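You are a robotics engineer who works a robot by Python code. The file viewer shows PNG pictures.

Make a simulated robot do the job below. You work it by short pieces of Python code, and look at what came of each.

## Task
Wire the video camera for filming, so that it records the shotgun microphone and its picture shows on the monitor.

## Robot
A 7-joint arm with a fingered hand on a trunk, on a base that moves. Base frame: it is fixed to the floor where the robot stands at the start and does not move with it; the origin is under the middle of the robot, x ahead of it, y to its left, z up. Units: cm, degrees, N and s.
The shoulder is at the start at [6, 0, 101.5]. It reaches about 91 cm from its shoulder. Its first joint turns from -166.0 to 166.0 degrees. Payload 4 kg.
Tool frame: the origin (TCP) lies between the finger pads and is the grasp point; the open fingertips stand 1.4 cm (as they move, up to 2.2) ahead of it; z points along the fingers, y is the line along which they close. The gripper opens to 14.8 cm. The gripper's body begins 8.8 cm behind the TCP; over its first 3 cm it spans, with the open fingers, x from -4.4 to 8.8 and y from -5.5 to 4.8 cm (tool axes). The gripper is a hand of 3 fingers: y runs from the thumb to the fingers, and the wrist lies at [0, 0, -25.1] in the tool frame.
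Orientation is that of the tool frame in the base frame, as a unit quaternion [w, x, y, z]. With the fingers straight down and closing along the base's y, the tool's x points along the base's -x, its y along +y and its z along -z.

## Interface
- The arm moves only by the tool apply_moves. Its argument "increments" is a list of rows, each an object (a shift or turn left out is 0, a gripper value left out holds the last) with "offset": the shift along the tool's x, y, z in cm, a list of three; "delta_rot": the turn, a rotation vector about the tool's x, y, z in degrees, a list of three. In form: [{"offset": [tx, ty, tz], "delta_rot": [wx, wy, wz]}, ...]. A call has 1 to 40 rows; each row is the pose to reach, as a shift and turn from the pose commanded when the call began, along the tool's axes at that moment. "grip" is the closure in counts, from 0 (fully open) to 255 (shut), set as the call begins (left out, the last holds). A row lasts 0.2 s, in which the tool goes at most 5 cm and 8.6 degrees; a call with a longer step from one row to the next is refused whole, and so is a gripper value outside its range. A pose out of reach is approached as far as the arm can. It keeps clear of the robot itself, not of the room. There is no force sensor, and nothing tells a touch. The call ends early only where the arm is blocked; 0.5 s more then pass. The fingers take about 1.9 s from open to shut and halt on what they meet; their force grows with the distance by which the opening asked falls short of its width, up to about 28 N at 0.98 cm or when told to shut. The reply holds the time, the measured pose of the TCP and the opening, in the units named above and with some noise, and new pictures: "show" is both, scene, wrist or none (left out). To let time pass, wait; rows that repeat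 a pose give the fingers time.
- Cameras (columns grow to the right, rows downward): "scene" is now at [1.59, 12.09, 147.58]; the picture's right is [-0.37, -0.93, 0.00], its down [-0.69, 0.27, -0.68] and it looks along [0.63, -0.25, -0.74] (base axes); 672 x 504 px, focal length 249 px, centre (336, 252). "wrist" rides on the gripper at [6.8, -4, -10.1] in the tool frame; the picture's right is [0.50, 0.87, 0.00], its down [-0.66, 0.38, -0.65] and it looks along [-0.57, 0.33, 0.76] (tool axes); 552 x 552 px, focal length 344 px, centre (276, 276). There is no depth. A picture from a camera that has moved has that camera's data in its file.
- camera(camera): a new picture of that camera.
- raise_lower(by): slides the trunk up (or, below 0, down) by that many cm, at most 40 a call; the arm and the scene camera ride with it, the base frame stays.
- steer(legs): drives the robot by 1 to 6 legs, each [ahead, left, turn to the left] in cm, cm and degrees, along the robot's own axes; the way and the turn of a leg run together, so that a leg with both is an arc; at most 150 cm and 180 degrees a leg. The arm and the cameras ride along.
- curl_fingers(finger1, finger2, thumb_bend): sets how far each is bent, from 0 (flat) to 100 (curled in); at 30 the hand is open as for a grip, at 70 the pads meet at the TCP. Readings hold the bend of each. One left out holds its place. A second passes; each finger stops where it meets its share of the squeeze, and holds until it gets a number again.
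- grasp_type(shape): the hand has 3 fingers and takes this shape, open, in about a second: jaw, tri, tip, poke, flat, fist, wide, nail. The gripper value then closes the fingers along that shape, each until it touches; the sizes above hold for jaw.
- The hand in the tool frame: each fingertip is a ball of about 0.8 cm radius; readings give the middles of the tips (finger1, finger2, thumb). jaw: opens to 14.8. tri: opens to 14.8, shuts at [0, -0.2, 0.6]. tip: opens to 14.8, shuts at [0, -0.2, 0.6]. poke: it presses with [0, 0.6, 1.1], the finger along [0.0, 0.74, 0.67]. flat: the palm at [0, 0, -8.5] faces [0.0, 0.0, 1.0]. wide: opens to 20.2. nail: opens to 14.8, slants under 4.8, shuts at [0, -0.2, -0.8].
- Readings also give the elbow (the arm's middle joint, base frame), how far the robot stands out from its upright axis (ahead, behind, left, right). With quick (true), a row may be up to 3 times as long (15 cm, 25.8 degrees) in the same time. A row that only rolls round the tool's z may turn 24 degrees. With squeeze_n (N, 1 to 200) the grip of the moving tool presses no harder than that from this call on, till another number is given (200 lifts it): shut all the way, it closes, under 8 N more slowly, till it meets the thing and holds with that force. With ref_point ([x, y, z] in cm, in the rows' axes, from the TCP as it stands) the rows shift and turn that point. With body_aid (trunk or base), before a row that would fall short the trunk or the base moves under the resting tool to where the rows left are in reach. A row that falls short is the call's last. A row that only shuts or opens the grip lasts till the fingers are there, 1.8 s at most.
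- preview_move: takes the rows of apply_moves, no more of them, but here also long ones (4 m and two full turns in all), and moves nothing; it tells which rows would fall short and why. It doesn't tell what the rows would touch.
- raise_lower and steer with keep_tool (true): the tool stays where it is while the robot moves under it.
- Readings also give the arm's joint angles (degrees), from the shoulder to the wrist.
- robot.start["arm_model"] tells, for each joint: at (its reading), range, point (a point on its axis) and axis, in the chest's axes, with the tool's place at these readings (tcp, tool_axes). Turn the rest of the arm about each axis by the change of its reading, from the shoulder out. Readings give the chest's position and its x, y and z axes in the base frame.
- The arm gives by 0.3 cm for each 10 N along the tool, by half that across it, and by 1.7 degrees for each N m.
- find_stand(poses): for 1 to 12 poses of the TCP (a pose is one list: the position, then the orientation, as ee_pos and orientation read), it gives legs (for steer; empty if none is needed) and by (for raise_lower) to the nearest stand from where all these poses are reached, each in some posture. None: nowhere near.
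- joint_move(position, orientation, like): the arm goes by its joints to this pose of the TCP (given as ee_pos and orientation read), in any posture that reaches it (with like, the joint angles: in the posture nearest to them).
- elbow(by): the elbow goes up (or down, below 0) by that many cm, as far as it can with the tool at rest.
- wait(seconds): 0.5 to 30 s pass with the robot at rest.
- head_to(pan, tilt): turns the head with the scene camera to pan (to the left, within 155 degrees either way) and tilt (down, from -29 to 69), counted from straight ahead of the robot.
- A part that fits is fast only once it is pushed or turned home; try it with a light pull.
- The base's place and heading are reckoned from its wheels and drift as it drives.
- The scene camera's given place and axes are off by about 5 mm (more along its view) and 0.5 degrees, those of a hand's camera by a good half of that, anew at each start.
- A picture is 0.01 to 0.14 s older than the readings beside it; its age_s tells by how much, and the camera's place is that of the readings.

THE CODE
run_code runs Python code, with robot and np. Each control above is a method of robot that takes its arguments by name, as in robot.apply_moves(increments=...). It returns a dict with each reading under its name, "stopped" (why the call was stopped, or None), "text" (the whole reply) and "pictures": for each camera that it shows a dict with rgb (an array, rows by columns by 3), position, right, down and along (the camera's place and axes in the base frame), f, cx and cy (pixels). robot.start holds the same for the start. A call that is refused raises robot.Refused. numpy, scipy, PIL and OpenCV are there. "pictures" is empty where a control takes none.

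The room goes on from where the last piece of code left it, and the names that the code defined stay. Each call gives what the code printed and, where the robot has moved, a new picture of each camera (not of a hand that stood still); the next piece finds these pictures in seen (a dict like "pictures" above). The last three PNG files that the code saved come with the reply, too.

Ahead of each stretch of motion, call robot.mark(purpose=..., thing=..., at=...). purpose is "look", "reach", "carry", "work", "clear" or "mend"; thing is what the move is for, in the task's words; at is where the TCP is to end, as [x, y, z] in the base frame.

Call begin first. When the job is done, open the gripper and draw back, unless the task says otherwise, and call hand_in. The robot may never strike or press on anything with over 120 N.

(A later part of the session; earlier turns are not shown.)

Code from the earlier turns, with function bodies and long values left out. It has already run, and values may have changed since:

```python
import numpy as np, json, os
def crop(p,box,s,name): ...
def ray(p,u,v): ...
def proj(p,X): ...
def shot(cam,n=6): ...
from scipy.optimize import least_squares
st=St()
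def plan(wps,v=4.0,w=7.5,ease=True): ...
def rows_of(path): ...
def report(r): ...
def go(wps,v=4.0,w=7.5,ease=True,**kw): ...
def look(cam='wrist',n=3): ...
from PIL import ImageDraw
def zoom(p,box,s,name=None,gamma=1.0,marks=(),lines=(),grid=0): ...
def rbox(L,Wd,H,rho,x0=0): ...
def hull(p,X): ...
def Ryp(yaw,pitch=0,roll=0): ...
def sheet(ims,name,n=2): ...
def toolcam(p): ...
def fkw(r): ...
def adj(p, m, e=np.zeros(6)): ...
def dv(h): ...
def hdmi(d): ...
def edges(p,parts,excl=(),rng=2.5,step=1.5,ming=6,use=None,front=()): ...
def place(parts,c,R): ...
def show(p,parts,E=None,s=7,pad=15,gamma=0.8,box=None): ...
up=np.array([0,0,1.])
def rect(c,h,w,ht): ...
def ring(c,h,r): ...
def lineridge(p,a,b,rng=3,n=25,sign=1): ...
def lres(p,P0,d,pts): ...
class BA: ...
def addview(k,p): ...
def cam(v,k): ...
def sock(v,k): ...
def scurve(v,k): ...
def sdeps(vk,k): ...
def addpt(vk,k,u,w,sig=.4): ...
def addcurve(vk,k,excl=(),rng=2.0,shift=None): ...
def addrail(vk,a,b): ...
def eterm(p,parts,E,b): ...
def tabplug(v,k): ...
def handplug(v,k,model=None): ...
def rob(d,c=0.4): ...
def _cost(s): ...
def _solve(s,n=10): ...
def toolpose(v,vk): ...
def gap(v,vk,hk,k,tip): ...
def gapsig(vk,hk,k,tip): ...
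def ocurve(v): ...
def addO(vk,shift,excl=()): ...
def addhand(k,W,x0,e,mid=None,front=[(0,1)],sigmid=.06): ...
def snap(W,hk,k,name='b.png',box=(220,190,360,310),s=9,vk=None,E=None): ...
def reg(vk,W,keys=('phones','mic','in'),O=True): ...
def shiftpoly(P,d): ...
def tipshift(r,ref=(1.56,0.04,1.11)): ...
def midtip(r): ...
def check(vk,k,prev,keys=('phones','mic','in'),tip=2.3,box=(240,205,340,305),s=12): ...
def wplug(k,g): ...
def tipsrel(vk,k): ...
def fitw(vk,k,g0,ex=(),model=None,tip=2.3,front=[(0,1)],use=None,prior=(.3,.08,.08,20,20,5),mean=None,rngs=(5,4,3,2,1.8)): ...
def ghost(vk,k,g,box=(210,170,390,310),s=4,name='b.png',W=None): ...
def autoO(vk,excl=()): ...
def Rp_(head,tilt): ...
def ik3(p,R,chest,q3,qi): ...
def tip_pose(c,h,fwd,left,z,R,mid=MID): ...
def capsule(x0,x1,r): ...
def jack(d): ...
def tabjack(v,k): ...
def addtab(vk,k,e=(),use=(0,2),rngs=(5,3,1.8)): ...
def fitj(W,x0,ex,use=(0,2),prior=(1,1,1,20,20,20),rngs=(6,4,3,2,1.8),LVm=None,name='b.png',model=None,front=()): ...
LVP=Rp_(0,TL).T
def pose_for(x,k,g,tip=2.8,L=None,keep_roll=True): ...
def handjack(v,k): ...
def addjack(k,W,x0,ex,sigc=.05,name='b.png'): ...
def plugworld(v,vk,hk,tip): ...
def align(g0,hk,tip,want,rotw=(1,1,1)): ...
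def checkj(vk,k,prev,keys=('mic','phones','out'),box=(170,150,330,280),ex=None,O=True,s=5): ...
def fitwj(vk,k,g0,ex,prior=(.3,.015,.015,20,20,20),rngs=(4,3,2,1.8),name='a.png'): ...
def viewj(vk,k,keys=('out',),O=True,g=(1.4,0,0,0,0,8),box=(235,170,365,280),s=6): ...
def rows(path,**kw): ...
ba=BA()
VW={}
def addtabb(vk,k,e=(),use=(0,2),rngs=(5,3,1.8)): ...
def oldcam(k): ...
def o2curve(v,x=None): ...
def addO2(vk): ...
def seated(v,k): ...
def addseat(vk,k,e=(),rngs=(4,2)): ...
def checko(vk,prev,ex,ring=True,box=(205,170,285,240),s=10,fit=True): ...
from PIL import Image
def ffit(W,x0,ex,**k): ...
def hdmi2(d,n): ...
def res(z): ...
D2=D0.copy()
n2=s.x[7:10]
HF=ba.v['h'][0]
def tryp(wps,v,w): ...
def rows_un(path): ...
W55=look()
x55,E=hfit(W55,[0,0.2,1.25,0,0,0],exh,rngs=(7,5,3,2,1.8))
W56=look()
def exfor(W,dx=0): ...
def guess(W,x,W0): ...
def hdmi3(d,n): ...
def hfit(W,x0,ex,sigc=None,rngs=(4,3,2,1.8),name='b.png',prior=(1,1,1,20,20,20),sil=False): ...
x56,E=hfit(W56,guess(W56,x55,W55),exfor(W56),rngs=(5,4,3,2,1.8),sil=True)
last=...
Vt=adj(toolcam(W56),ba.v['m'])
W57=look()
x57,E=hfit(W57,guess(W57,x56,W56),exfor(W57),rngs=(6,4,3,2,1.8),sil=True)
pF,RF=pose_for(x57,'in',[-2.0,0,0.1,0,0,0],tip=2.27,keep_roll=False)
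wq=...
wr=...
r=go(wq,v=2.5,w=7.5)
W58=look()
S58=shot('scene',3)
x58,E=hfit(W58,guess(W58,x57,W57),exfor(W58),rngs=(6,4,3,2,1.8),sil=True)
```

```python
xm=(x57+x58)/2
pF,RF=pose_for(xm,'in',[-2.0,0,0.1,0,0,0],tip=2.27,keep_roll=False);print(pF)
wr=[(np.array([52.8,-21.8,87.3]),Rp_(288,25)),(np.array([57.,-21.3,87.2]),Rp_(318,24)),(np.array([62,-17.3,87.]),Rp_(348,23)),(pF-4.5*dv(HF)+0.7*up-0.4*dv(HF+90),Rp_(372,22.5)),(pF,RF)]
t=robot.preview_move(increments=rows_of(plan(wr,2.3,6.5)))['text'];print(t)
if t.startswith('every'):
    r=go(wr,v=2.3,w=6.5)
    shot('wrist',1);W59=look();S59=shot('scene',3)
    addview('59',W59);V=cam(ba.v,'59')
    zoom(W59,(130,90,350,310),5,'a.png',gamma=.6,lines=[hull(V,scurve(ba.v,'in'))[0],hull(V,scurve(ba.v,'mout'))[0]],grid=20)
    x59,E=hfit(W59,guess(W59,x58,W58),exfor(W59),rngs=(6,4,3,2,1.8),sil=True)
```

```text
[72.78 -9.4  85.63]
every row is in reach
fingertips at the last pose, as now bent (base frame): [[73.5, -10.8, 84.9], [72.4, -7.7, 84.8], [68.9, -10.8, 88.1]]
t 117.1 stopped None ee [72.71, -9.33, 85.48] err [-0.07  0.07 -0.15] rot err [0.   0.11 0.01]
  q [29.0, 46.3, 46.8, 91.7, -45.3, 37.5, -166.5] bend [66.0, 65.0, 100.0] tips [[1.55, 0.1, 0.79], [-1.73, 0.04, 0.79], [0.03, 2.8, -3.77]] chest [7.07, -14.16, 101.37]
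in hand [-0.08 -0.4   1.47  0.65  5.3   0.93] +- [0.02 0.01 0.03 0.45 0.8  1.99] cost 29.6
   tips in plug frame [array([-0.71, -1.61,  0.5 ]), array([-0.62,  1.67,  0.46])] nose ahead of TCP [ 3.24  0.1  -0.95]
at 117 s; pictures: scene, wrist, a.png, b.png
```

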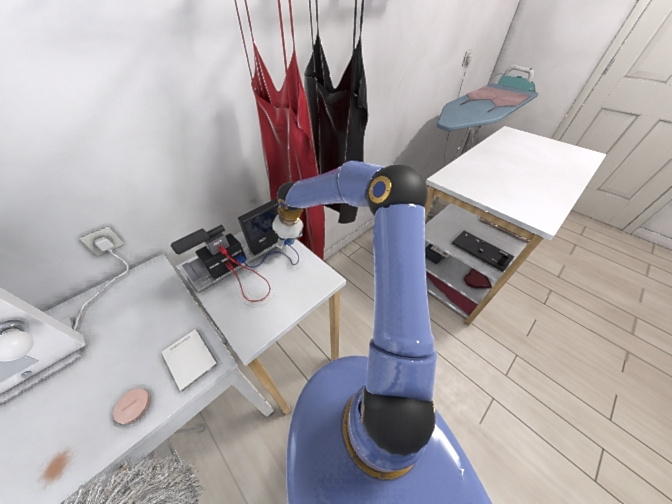

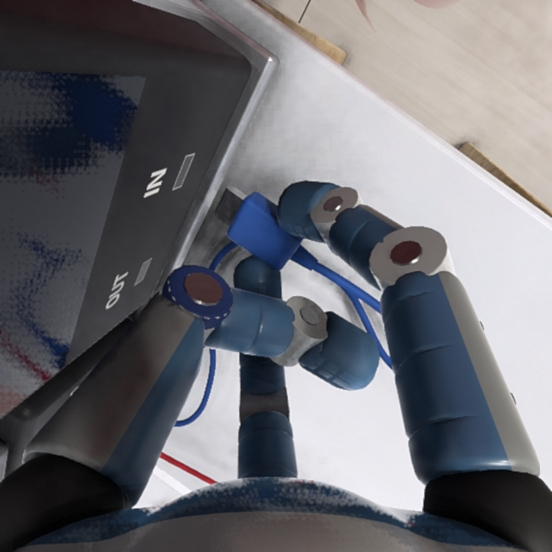

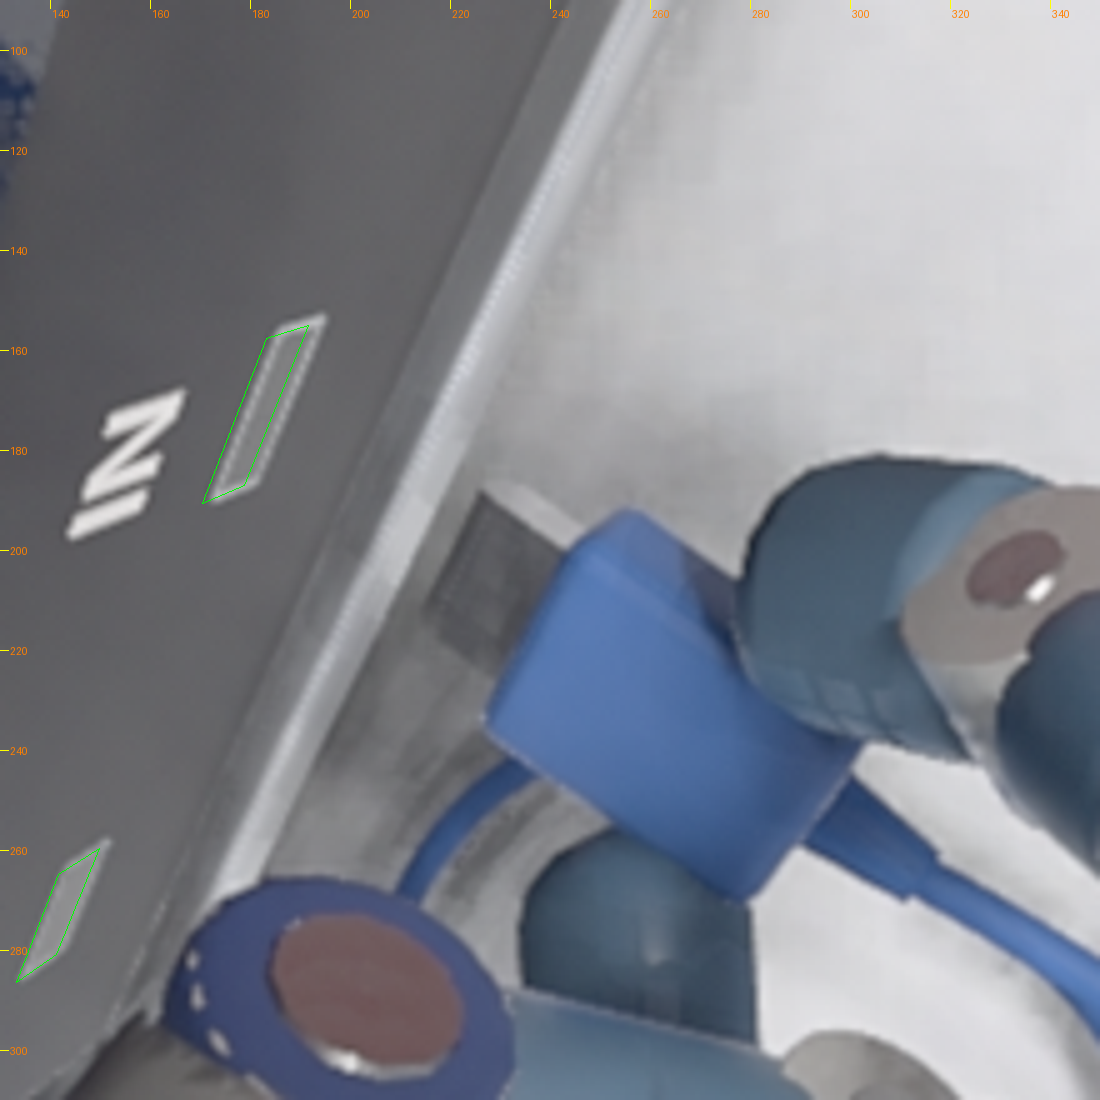

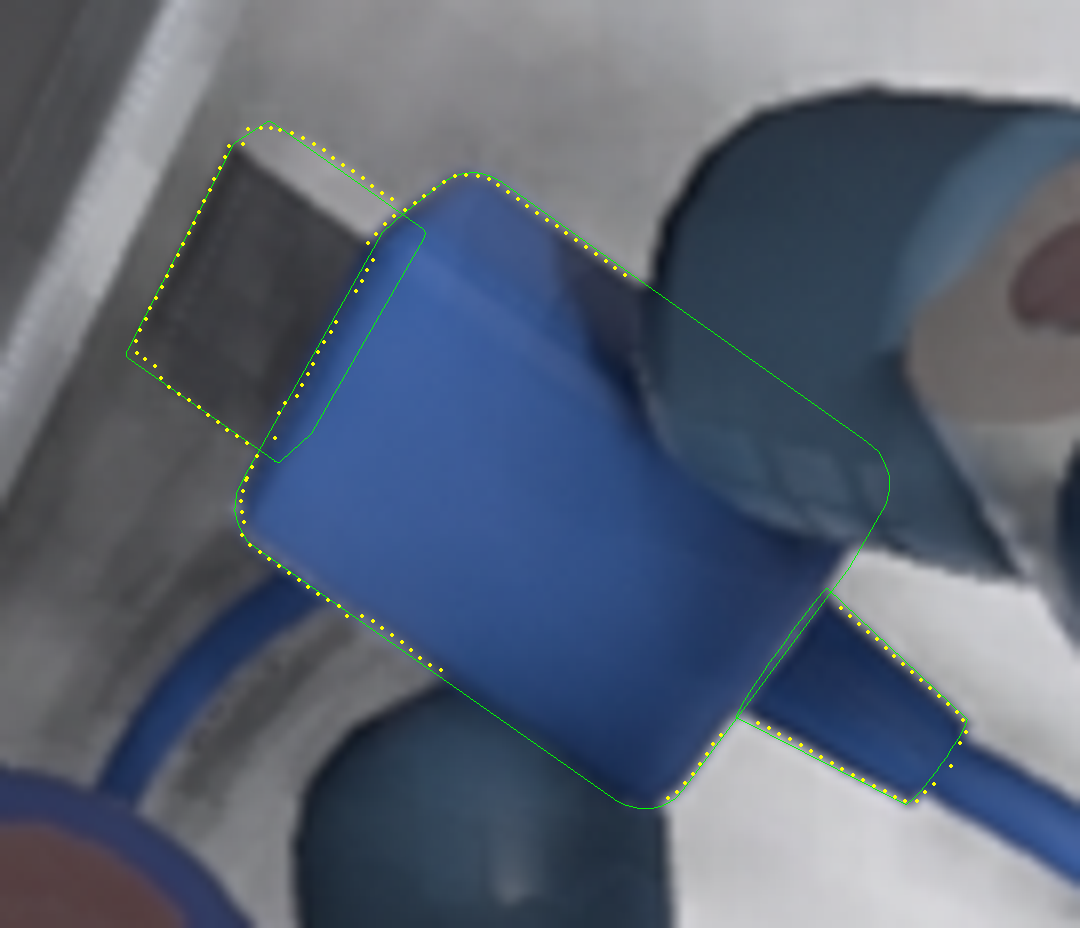

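```python
def hdmi4(): 
    a=hdmi3(D2,n2);return a+[hdmi2(D2,n2)[1]]
FR=[(0,1),(0,3),(1,3),(3,1)]
def hfit4(W,x0,ex,sigc=.06,rngs=(2.5,2,1.8,1.5),name='b.png',prior=(1,1,1,20,20,20)):
    V=adj(toolcam(W),ba.v['m']);M=hdmi4();x=np.array(x0,float);x0=x.copy();tp=np.array(W['r']['fingertips'][:2]).mean(0)
    mk=lambda x:place(M,x[:3],LVP@Ryp(*x[3:]))
    for rng in rngs:
        E=edges(V,mk(x),ex,rng=rng,ming=4,front=FR)
        s=least_squares(lambda x:np.r_[eterm(V,mk(x),E,ba.v['eb'][0]),(x-x0)/prior,((LVP@Ryp(*x[3:])).T@(tp-x[:3]))[1]/(sigc or 1e3)],x,max_nfev=20);x=s.x
    print('in hand',x,'+-',np.sqrt(np.diag(np.linalg.inv(s.jac.T@s.jac))),'cost',round(s.cost,1),'nose',LVP.T@x[:3]+Ryp(*x[3:])@[2.27,0,0])
    print('   tips in plug frame',[(LVP@Ryp(*x[3:])).T@(t-x[:3]) for t in np.array(W['r']['fingertips'][:2])])
    show(V,mk(x),E,s=8,gamma=.7).save(name);return x,E
def addhd(k,W,x0,ex,sigc=.06,name='b.png',**kw):
    x,E=hfit4(W,x0,ex,sigc,name=name,**kw);ba.par(k,x,[1,1,1,20,20,20]);tp=np.array(W['r']['fingertips'][:2]).mean(0);M=hdmi4()
    ba.terms=[t for t in ba.terms if t[0]!=k]
    ba.terms.append((k,['m','eb',k],lambda v:np.r_[eterm(adj(toolcam(W),v['m']),place(M,v[k][:3],LVP@Ryp(*v[k][3:])),E,v['eb'][0]),((LVP@Ryp(*v[k][3:])).T@(tp-v[k][:3]))[1]/sigc]))
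for W,x in((W57,x57),(W58,x58)): hfit4(W,x,exfor(W))
reg('59',W59,('in','mout'))
addhd('p59',W59,x59,exfor(W59))
ba.solve(4)
print(ba.v['e59'],ba.v['in'],ba.v['mout'],ba.v['h'],ba.v['rs'])
g59=gapsig('59','p59','in',2.27)
V=cam(ba.v,'59')
zoom(W59,(120,140,240,300),7,'a.png',gamma=.6,lines=[hull(V,scurve(ba.v,'in'))[0],hull(V,scurve(ba.v,'mout'))[0]],grid=20)
```

```text
in hand [-0.07 -0.34  1.45  1.27  3.36  0.14] +- [0.02 0.01 0.03 0.35 0.6  0.89] cost 19.9 nose [ 3.18  0.12 -1.04]
   tips in plug frame [array([-0.75, -1.62,  0.29]), array([-0.65,  1.62,  0.26])]
in hand [-0.11 -0.4   1.52  2.31  1.81  3.26] +- [0.02 0.01 0.03 0.37 0.64 0.88] cost 20.4 nose [ 3.27  0.2  -1.14]
   tips in plug frame [array([-0.81, -1.6 ,  0.57]), array([-0.49,  1.65,  0.38])]
  in [181.05 172.66] [26.8  2.5 -1. ]
  mout [141.55 272.99] [ 8.1  1.5 -2. ]
in hand [-0.08 -0.4   1.47  0.71  5.21  0.08] +- [0.02 0.01 0.03 0.42 0.72 0.87] cost 24.5 nose [ 3.24  0.11 -0.96]
   tips in plug frame [array([-0.72, -1.62,  0.48]), array([-0.62,  1.66,  0.49])]
[-0.06  0.08 -0.1  -0.08  0.18 -0.03] [-15.57  -0.63  -0.01] [-9.55] [21.92] [1.58 0.62]
tip rel. socket (in, left, up | yaw, pitch, roll) [-2.   -0.1   0.23 -0.56  2.26 -1.2 ] +- [0.03 0.04 0.07 0.41 0.74 0.9 ]
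at 117 s; pictures: b.png, a.png
```

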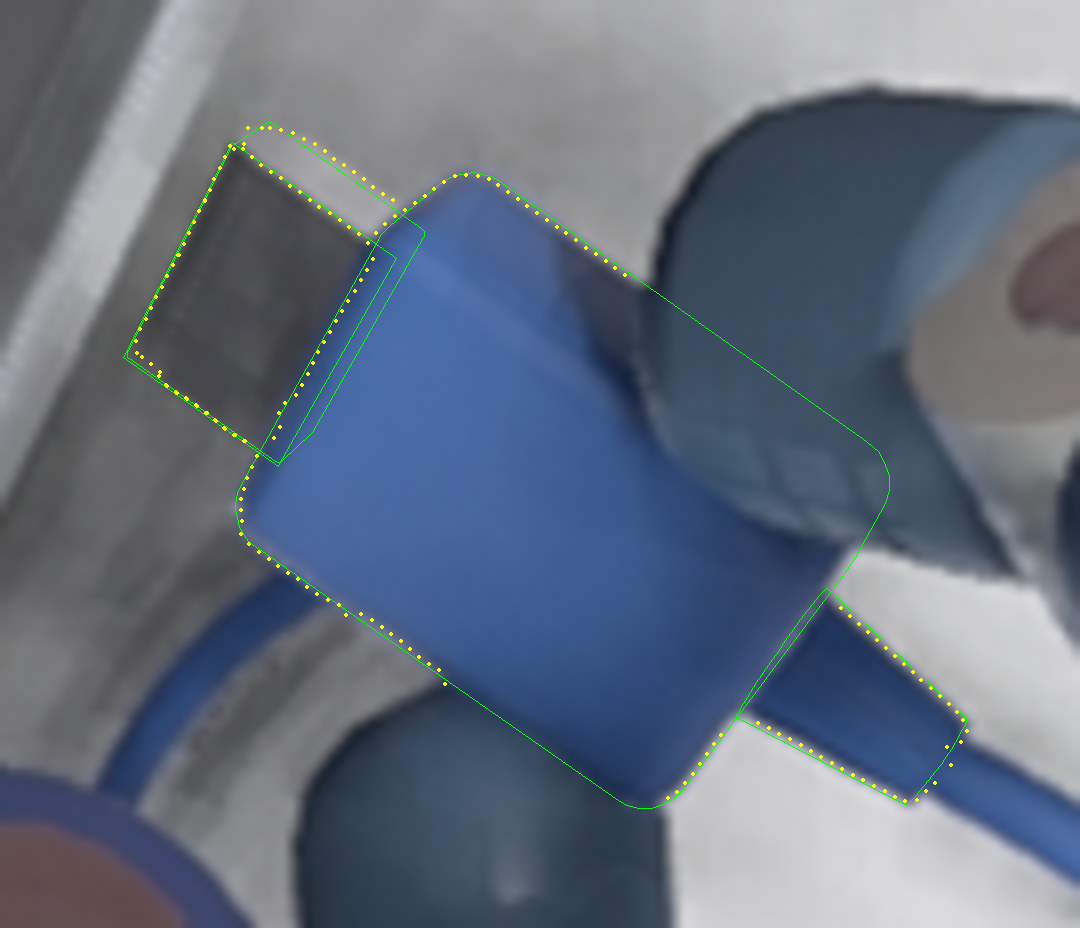

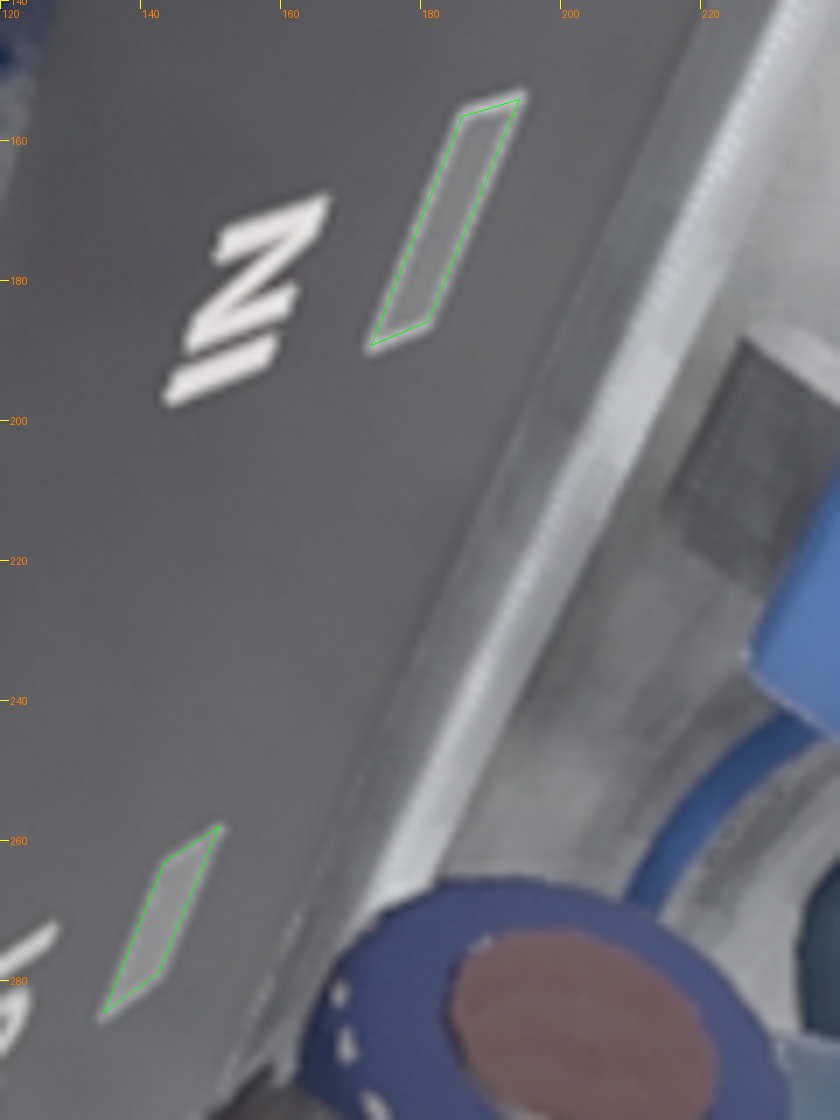

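```python
HF=ba.v['h'][0];n_=dv(HF);l_=dv(HF+90);sIN=sock(ba.v,'in')
def onface(V,u,v):
    o,d=ray(V,u,v);P=o+d*((sIN-o)@n_)/(d@n_);return (Ryp(HF).T@(P-sIN)).round(2)
V=cam(ba.v,'59')
print('bottom right corner',onface(V,252,66),'right edge',onface(V,205,25),onface(V,170,0),'screen corner',onface(V,146,77))
print('top-left (scene)',onface(S59,238.5,217.5),'bottom-left',onface(S59,254.5,255))
print('camera',Ryp(HF).T@(V['position']-sIN))
crop(S59,(220,180,330,290),9,'a.png')
zoom(W59,(0,0,300,150),3.5,'b.png',gamma=.6,grid=20)
crop(S58,(310,255,360,305),16,'c.png')
```

```text
bottom right corner [-0.   -4.47 -2.17] right edge [-0.   -5.31  2.28] [ 0.   -5.57  4.09] screen corner [-0.   -3.81  4.16]
top-left (scene) [-0.   11.89 15.37] bottom-left [-0.   11.21 -1.92]
camera [-5.54 -6.8  12.63]
at 117 s; pictures: a.png, b.png, c.png
```

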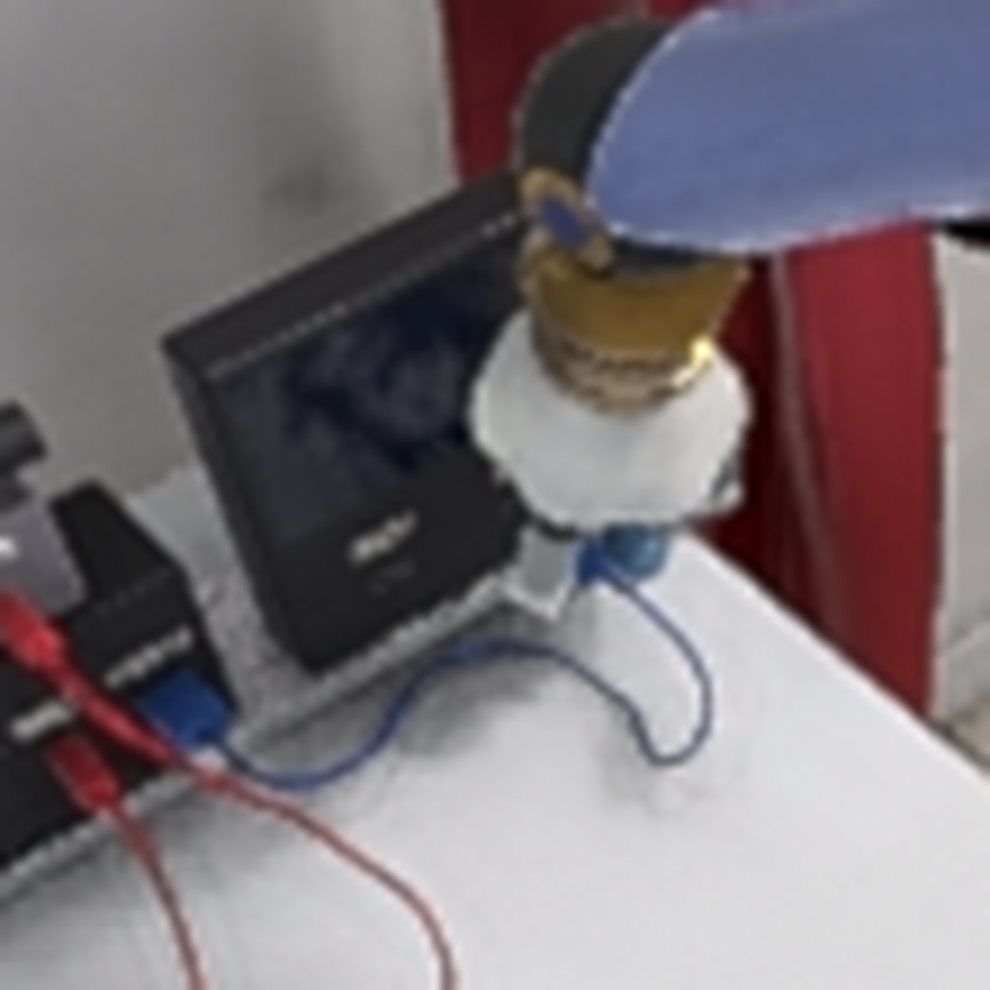

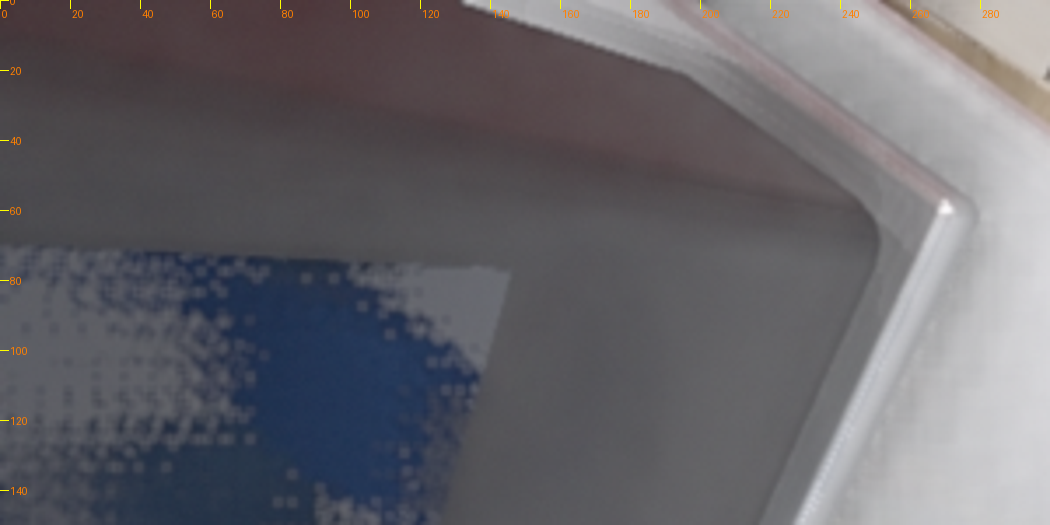

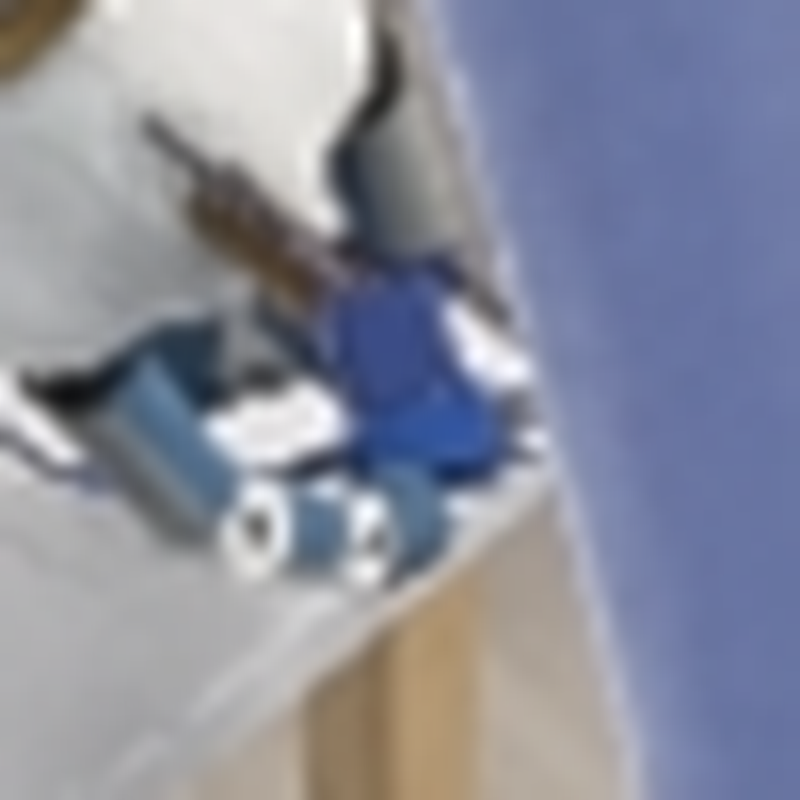

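```python
pn,Rn=align(g59,'p59',2.27,[-0.3,0,0.0],rotw=(1,.75,1))
print(pn-st.p)
r=go([(pn,Rn)],v=0.6)
shot('wrist',1);W60=look();addview('60',W60);V=cam(ba.v,'60')
zoom(W60,(150,140,330,290),6,'a.png',gamma=.6,lines=[hull(V,scurve(ba.v,'in'))[0],hull(V,scurve(ba.v,'mout'))[0]],grid=20)
x60,E=hfit4(W60,guess(W60,ba.v['p59'],W59),exfor(W60))
```

```text
[ 1.59  0.69 -0.14]
t 118.4 stopped None ee [74.25, -8.97, 85.45] err [-0.13 -0.26 -0.04] rot err [ 0.15 -0.1  -0.41]
  q [27.5, 49.9, 47.8, 85.2, -43.7, 42.3, -169.6] bend [66.0, 65.0, 100.0] tips [[1.55, 0.1, 0.79], [-1.73, 0.04, 0.79], [0.03, 2.8, -3.77]] chest [7.06, -14.17, 101.37]
in hand [-0.07 -0.4   1.45  1.    4.91 -0.07] +- [0.02 0.01 0.03 0.43 0.73 0.91] cost 26.3 nose [ 3.23  0.11 -0.95]
   tips in plug frame [array([-0.72, -1.61,  0.45]), array([-0.61,  1.67,  0.47])]
at 118 s; pictures: scene, wrist, a.png, b.png
```

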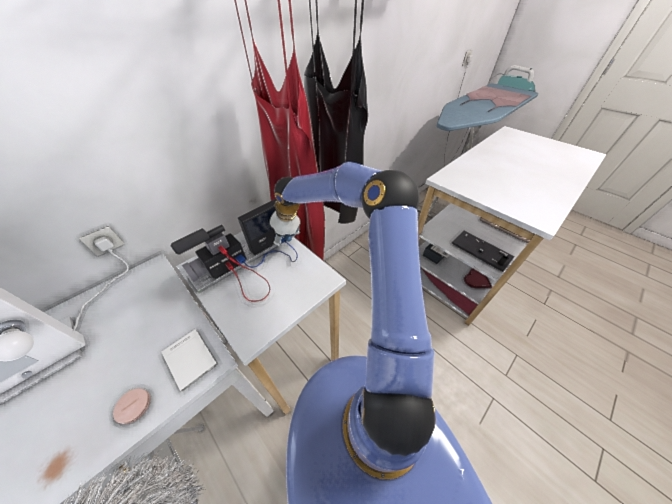

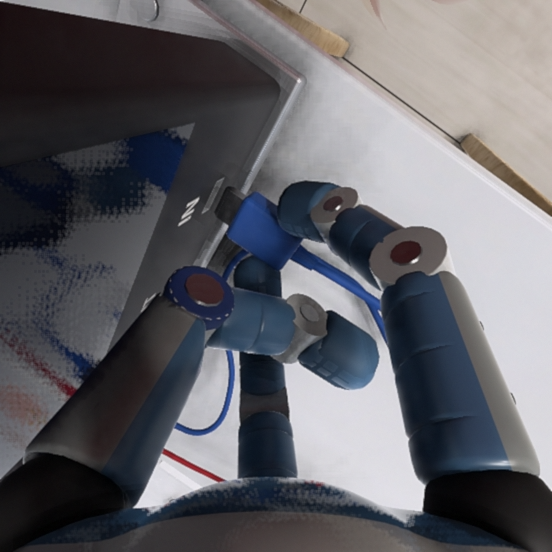

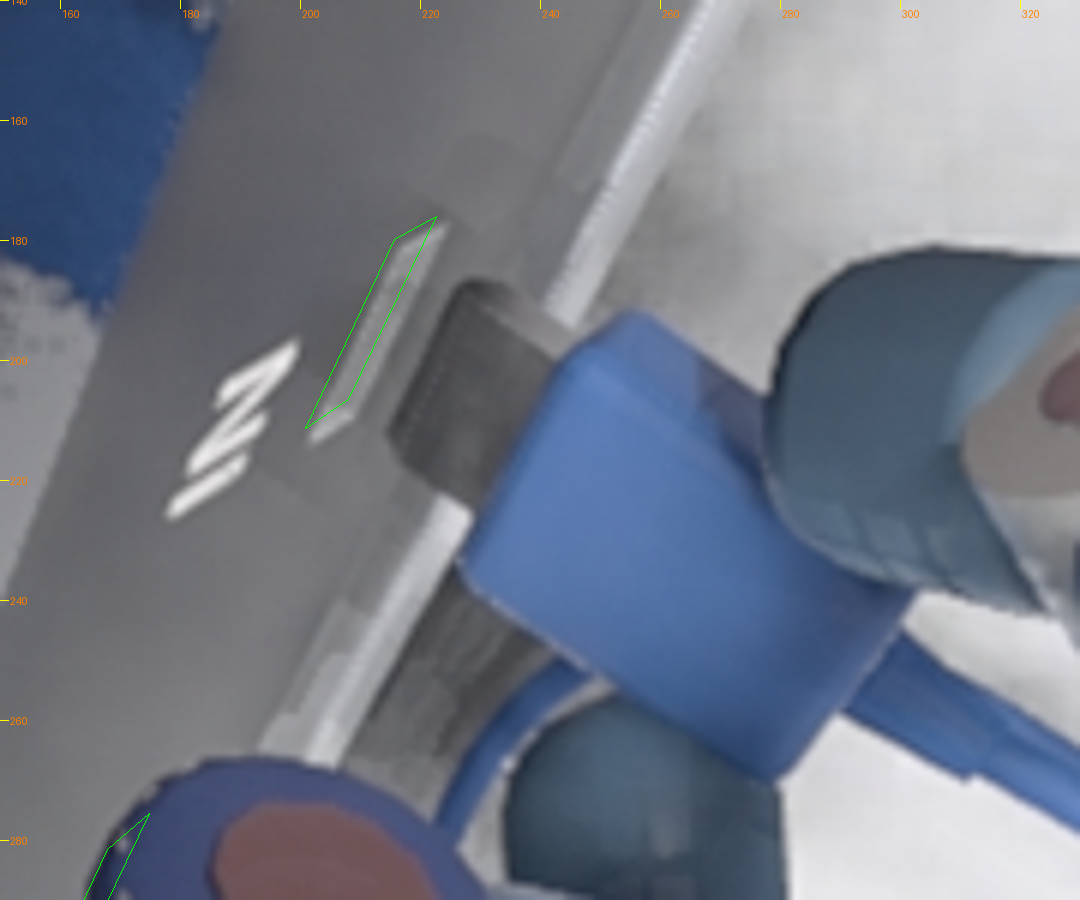

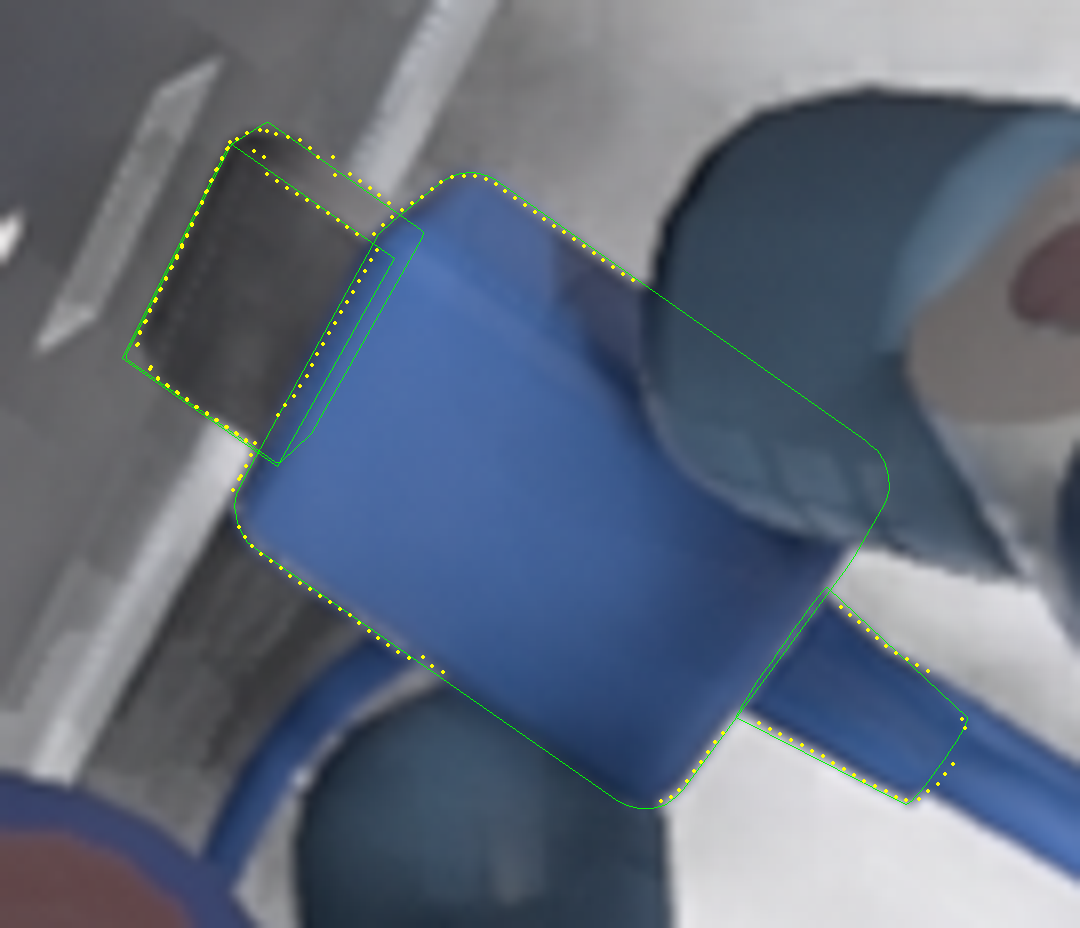

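```python
reg('60',W60,('in',))
addhd('p60',W60,x60,exfor(W60))
ba.solve(4)
print(ba.v['e59'],ba.v['e60'],ba.v['in'],ba.v['h'])
g60=gapsig('60','p60','in',2.27)
print('readings: tip rel socket via ee',Ryp(HF).T@(np.array(W60['r']['ee_pos'])-np.array(W59['r']['ee_pos'])),'fk',Ryp(HF).T@(fkw(W60['r'])[0]-fkw(W59['r'])[0]),'ba',Ryp(HF).T@(toolpose(ba.v,'60')[0]-toolpose(ba.v,'59')[0]),'cmd',Ryp(HF).T@(W60['cp']-W59['cp']))
# rectified views of the monitor face
import cv2
def rectify(vk,l0=3,l1=-6,u0=6,u1=-3,s=90):
    V=cam(ba.v,vk);L,U=np.meshgrid(np.arange(l0,l1,-1/s),np.arange(u0,u1,-1/s))
    P=sock(ba.v,'in')+L[...,None]*dv(ba.v['h'][0]+90)+U[...,None]*up
    uv=proj(V,P.reshape(-1,3)).reshape(*L.shape,2)-0.5
    im=cv2.remap(np.asarray(VW[vk]['rgb'],np.float32),uv[...,0].astype(np.float32),uv[...,1].astype(np.float32),cv2.INTER_CUBIC)
    im=Image.fromarray((255*np.clip(im/255,0,1)**.6).astype('uint8'));d=ImageDraw.Draw(im)
    for a in range(-6,7):
        d.line([((l0-a)*s,0),((l0-a)*s,im.height)],fill=(0,255,0) if a==0 else (200,200,0),width=1);d.line([(0,(u0-a)*s),(im.width,(u0-a)*s)],fill=(0,255,0) if a==0 else (200,200,0),width=1)
    return im
sheet([rectify('59'),rectify('60')],'a.png')
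```

```text
in [211.9  193.48] [9.9 0.5 3. ]
in hand [-0.07 -0.4   1.45  1.01  4.91 -0.07] +- [0.02 0.01 0.03 0.43 0.73 0.91] cost 26.3 nose [ 3.23  0.11 -0.95]
   tips in plug frame [array([-0.72, -1.61,  0.45]), array([-0.61,  1.67,  0.47])]
[-0.04  0.09 -0.06 -0.1   0.12  0.03] [ 0.01 -0.06 -0.19 -0.05  0.14 -0.03] [-15.56  -0.64  -0.01] [21.83]
tip rel. socket (in, left, up | yaw, pitch, roll) [-0.44 -0.21  0.15  0.13  0.4  -0.01] +- [0.03 0.05 0.09 0.45 0.75 0.94]
readings: tip rel socket via ee [ 1.56 -0.24 -0.03] fk [ 1.61 -0.14  0.  ] ba [ 1.59 -0.17 -0.  ] cmd [ 1.74  0.04 -0.14]
at 118 s; pictures: b.png, a.png
```

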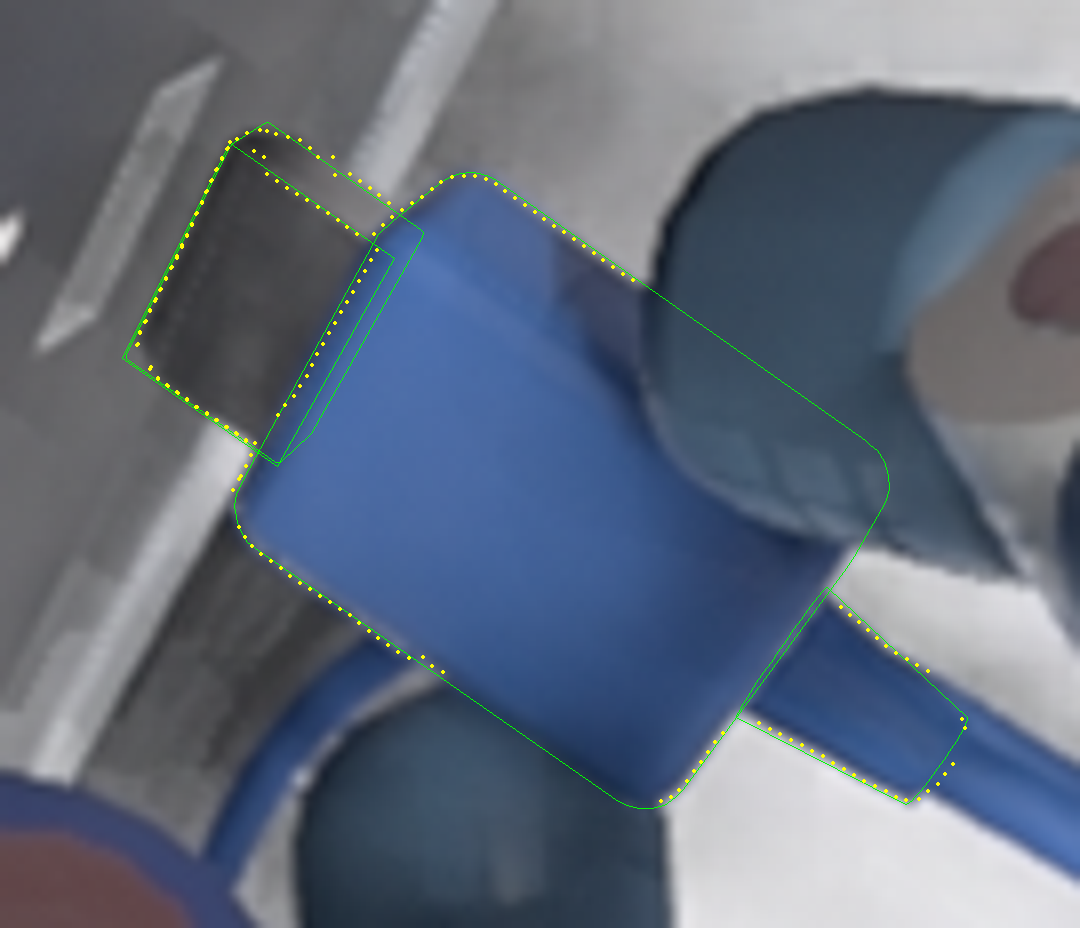

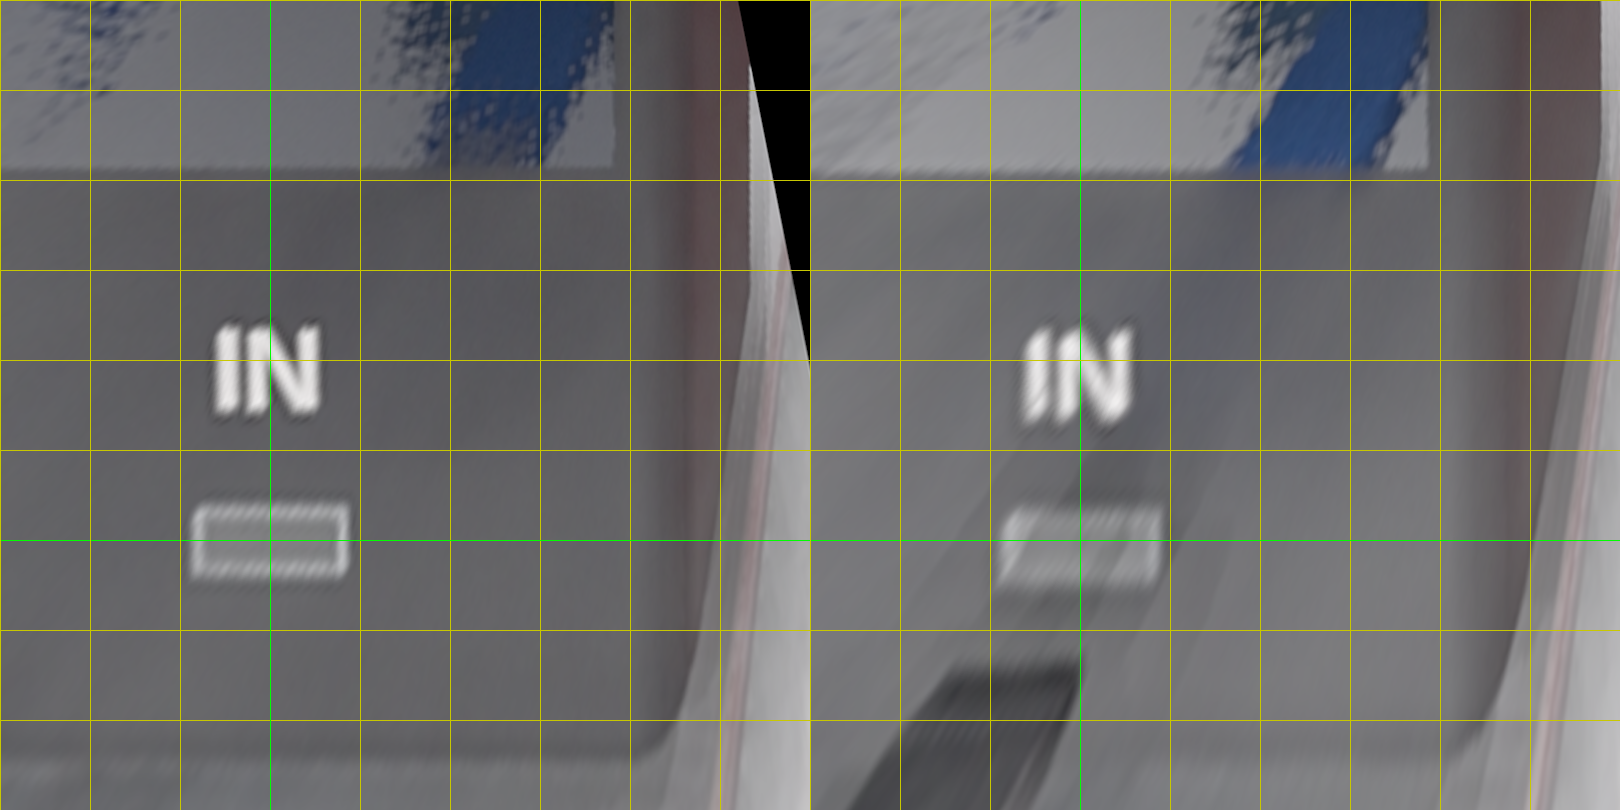

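```python
pn,Rn=align(g60,'p60',2.27,[-0.12,0,0.0],rotw=(0,0,0))
r=go([(pn,Rn)],v=0.4)
shot('wrist',1);W61=look();addview('61',W61)
reg('61',W61,('in',))
addhd('p61',W61,guess(W61,ba.v['p60'],W60),exfor(W61))
ba.solve(4);print(ba.v['e61'])
g61=gapsig('61','p61','in',2.27)
def mv(a,b): print('moved: ee',Ryp(HF).T@(np.array(VW[b]['r']['ee_pos'])-np.array(VW[a]['r']['ee_pos'])),'fk',Ryp(HF).T@(fkw(VW[b]['r'])[0]-fkw(VW[a]['r'])[0]),'ba',Ryp(HF).T@(toolpose(ba.v,b)[0]-toolpose(ba.v,a)[0]),'cmd',Ryp(HF).T@(VW[b]['cp']-VW[a]['cp']))
mv('60','61')
sheet([rectify('59'),rectify('61')],'a.png')
```

```text
t 119.0 stopped None ee [74.47, -8.34, 85.29] err [-0.12  0.05 -0.05] rot err [ 0.15 -0.1  -0.41]
  q [26.6, 50.3, 47.5, 84.7, -43.9, 42.4, -169.1] bend [66.0, 65.0, 99.0] tips [[1.55, 0.1, 0.79], [-1.73, 0.04, 0.79], [0.03, 2.8, -3.77]] chest [7.07, -14.17, 101.37]
  in [221.29 194.52] [ 6.4  1.  -1. ]
in hand [-0.08 -0.38  1.47  1.36  4.41  0.16] +- [0.02 0.01 0.03 0.4  0.7  0.92] cost 22.5 nose [ 3.23  0.13 -1.  ]
   tips in plug frame [array([-0.73, -1.61,  0.47]), array([-0.59,  1.67,  0.48])]
[-0.01  0.   -0.1  -0.03  0.03  0.  ]
tip rel. socket (in, left, up | yaw, pitch, roll) [-0.04  0.26 -0.13  0.43 -0.04  0.25] +- [0.02 0.05 0.09 0.43 0.71 0.95]
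moved: ee [ 0.44  0.5  -0.16] fk [ 0.33  0.45 -0.24] ba [ 0.4   0.45 -0.27] cmd [ 0.32  0.21 -0.15]
at 119 s; pictures: scene, wrist, b.png, a.png
```

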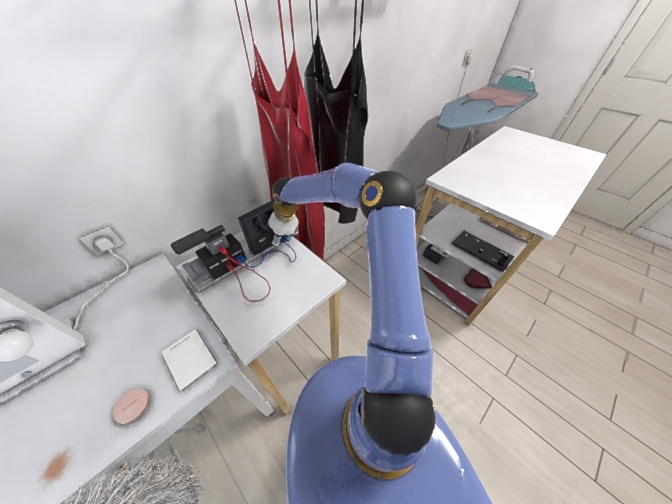

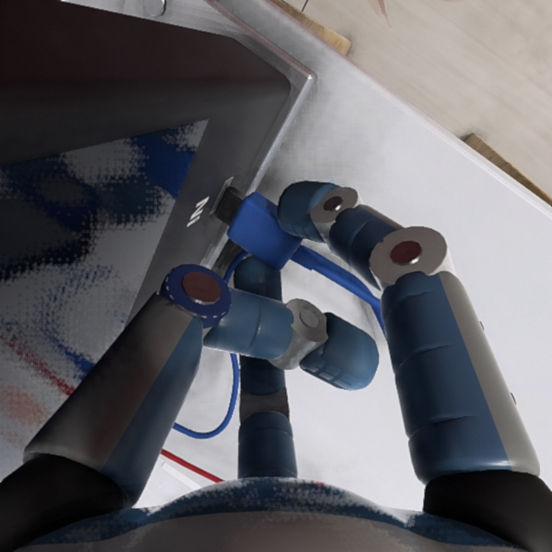

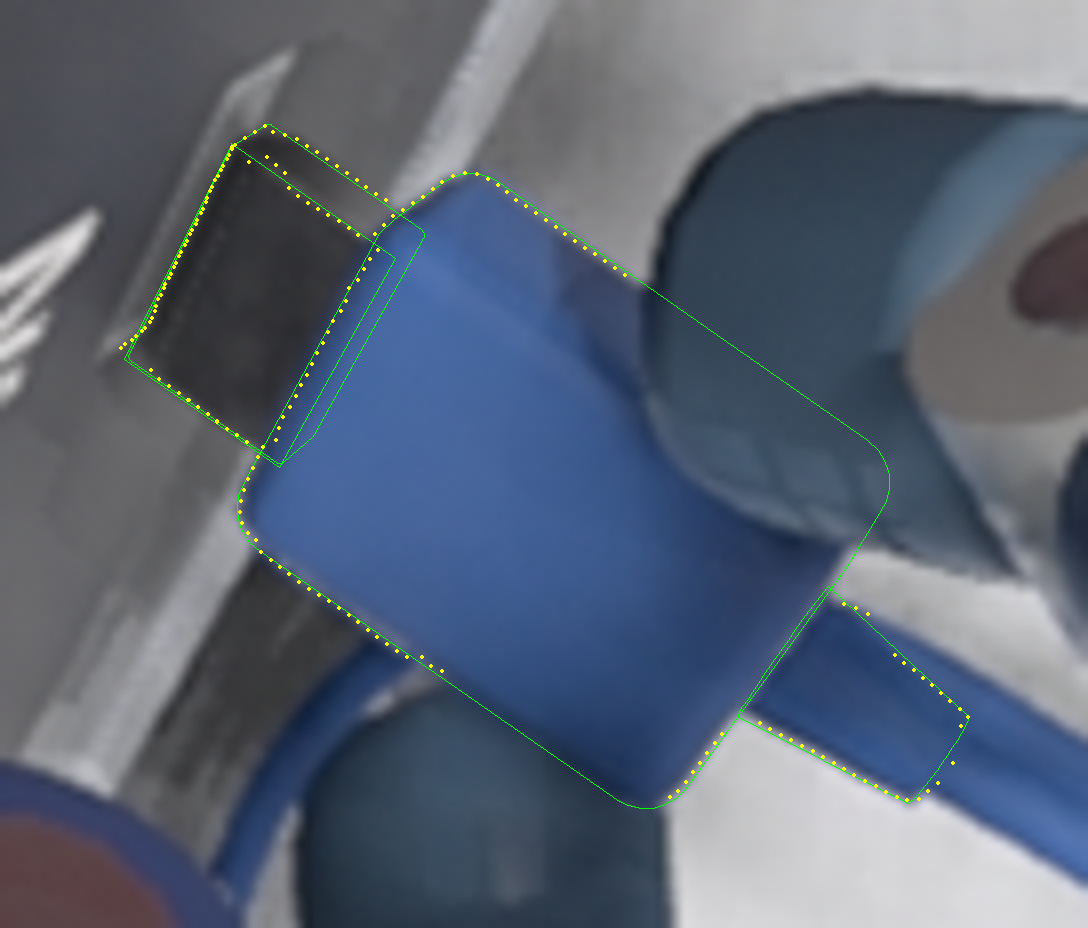

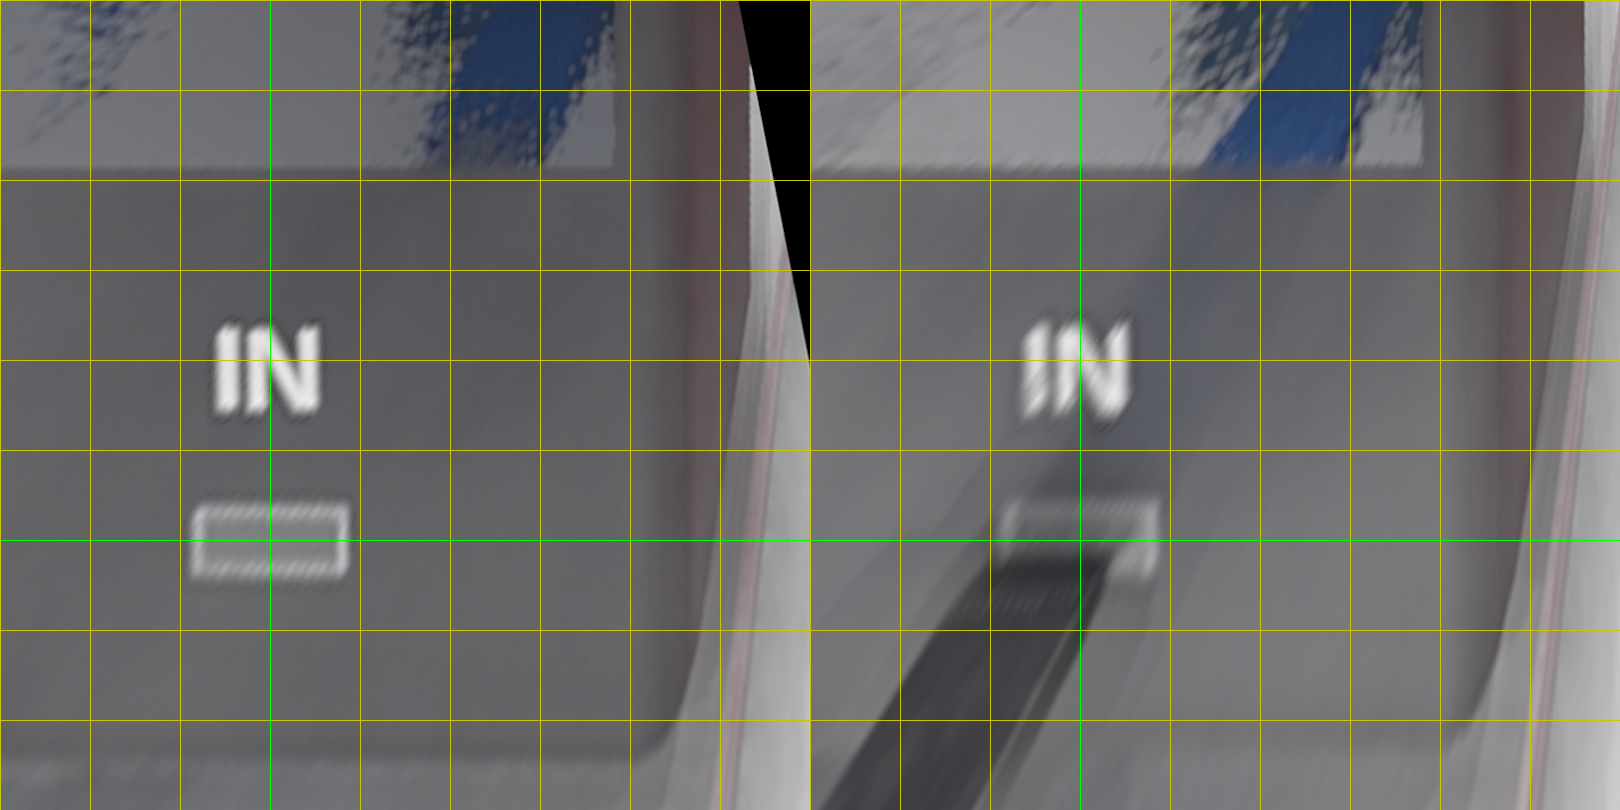

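```python
robot.mark(purpose='work',thing='push the video plug into the monitor IN socket',at=[float(x) for x in st.p+1.0*n_])
def step(i,l,u,v=0.2,R=None,n=None):
    return go([(st.p+i*n_+l*l_+u*up,st.R if R is None else R)],v=v)
def chk(k,prev,regit=True,excl=()):
    shot('wrist',1);W=look();addview(k,W)
    if regit: reg(k,W,('in',))
    addhd('p'+k,W,guess(W,ba.v['p'+prev],VW[prev]),exfor(W)+list(excl))
    ba.solve(4);g=gapsig(k,'p'+k,'in',2.27);mv(prev,k)
    sheet([rectify('59'),rectify(k)],'a.png');return W,g
r=go([(st.p+0.0*n_-0.18*l_+0.1*up,st.R),(st.p+0.15*n_-0.18*l_+0.1*up,st.R)],v=0.2)
W62,g62=chk('62','61')
```

```text
t 119.5 stopped None ee [74.63, -8.46, 85.31] err [-0.17  0.05 -0.13] rot err [ 0.15 -0.1  -0.41]
  q [26.6, 50.4, 47.6, 84.2, -43.8, 42.7, -169.5] bend [66.0, 65.0, 100.0] tips [[1.55, 0.1, 0.79], [-1.73, 0.04, 0.79], [0.03, 2.8, -3.77]] chest [7.05, -14.17, 101.37]
  in [226.54 194.98] [ 1.  -4.   4.5]
in hand [ 0.03 -0.38  1.28 -0.3   8.29 -2.38] +- [0.02 0.01 0.03 0.38 0.65 0.9 ] cost 32.0 nose [ 3.14 -0.04 -0.68]
   tips in plug frame [array([-0.6 , -1.54,  0.27]), array([-0.56,  1.74,  0.43])]
tip rel. socket (in, left, up | yaw, pitch, roll) [ 0.03  0.14  0.31 -1.15  3.84 -2.41] +- [0.11 0.11 0.12 0.41 0.67 0.93]
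moved: ee [ 0.1  -0.17  0.02] fk [ 0.13 -0.14  0.17] ba [0.14 0.05 0.12] cmd [ 0.15 -0.18  0.1 ]
at 120 s; pictures: scene, wrist, b.png, a.png
```

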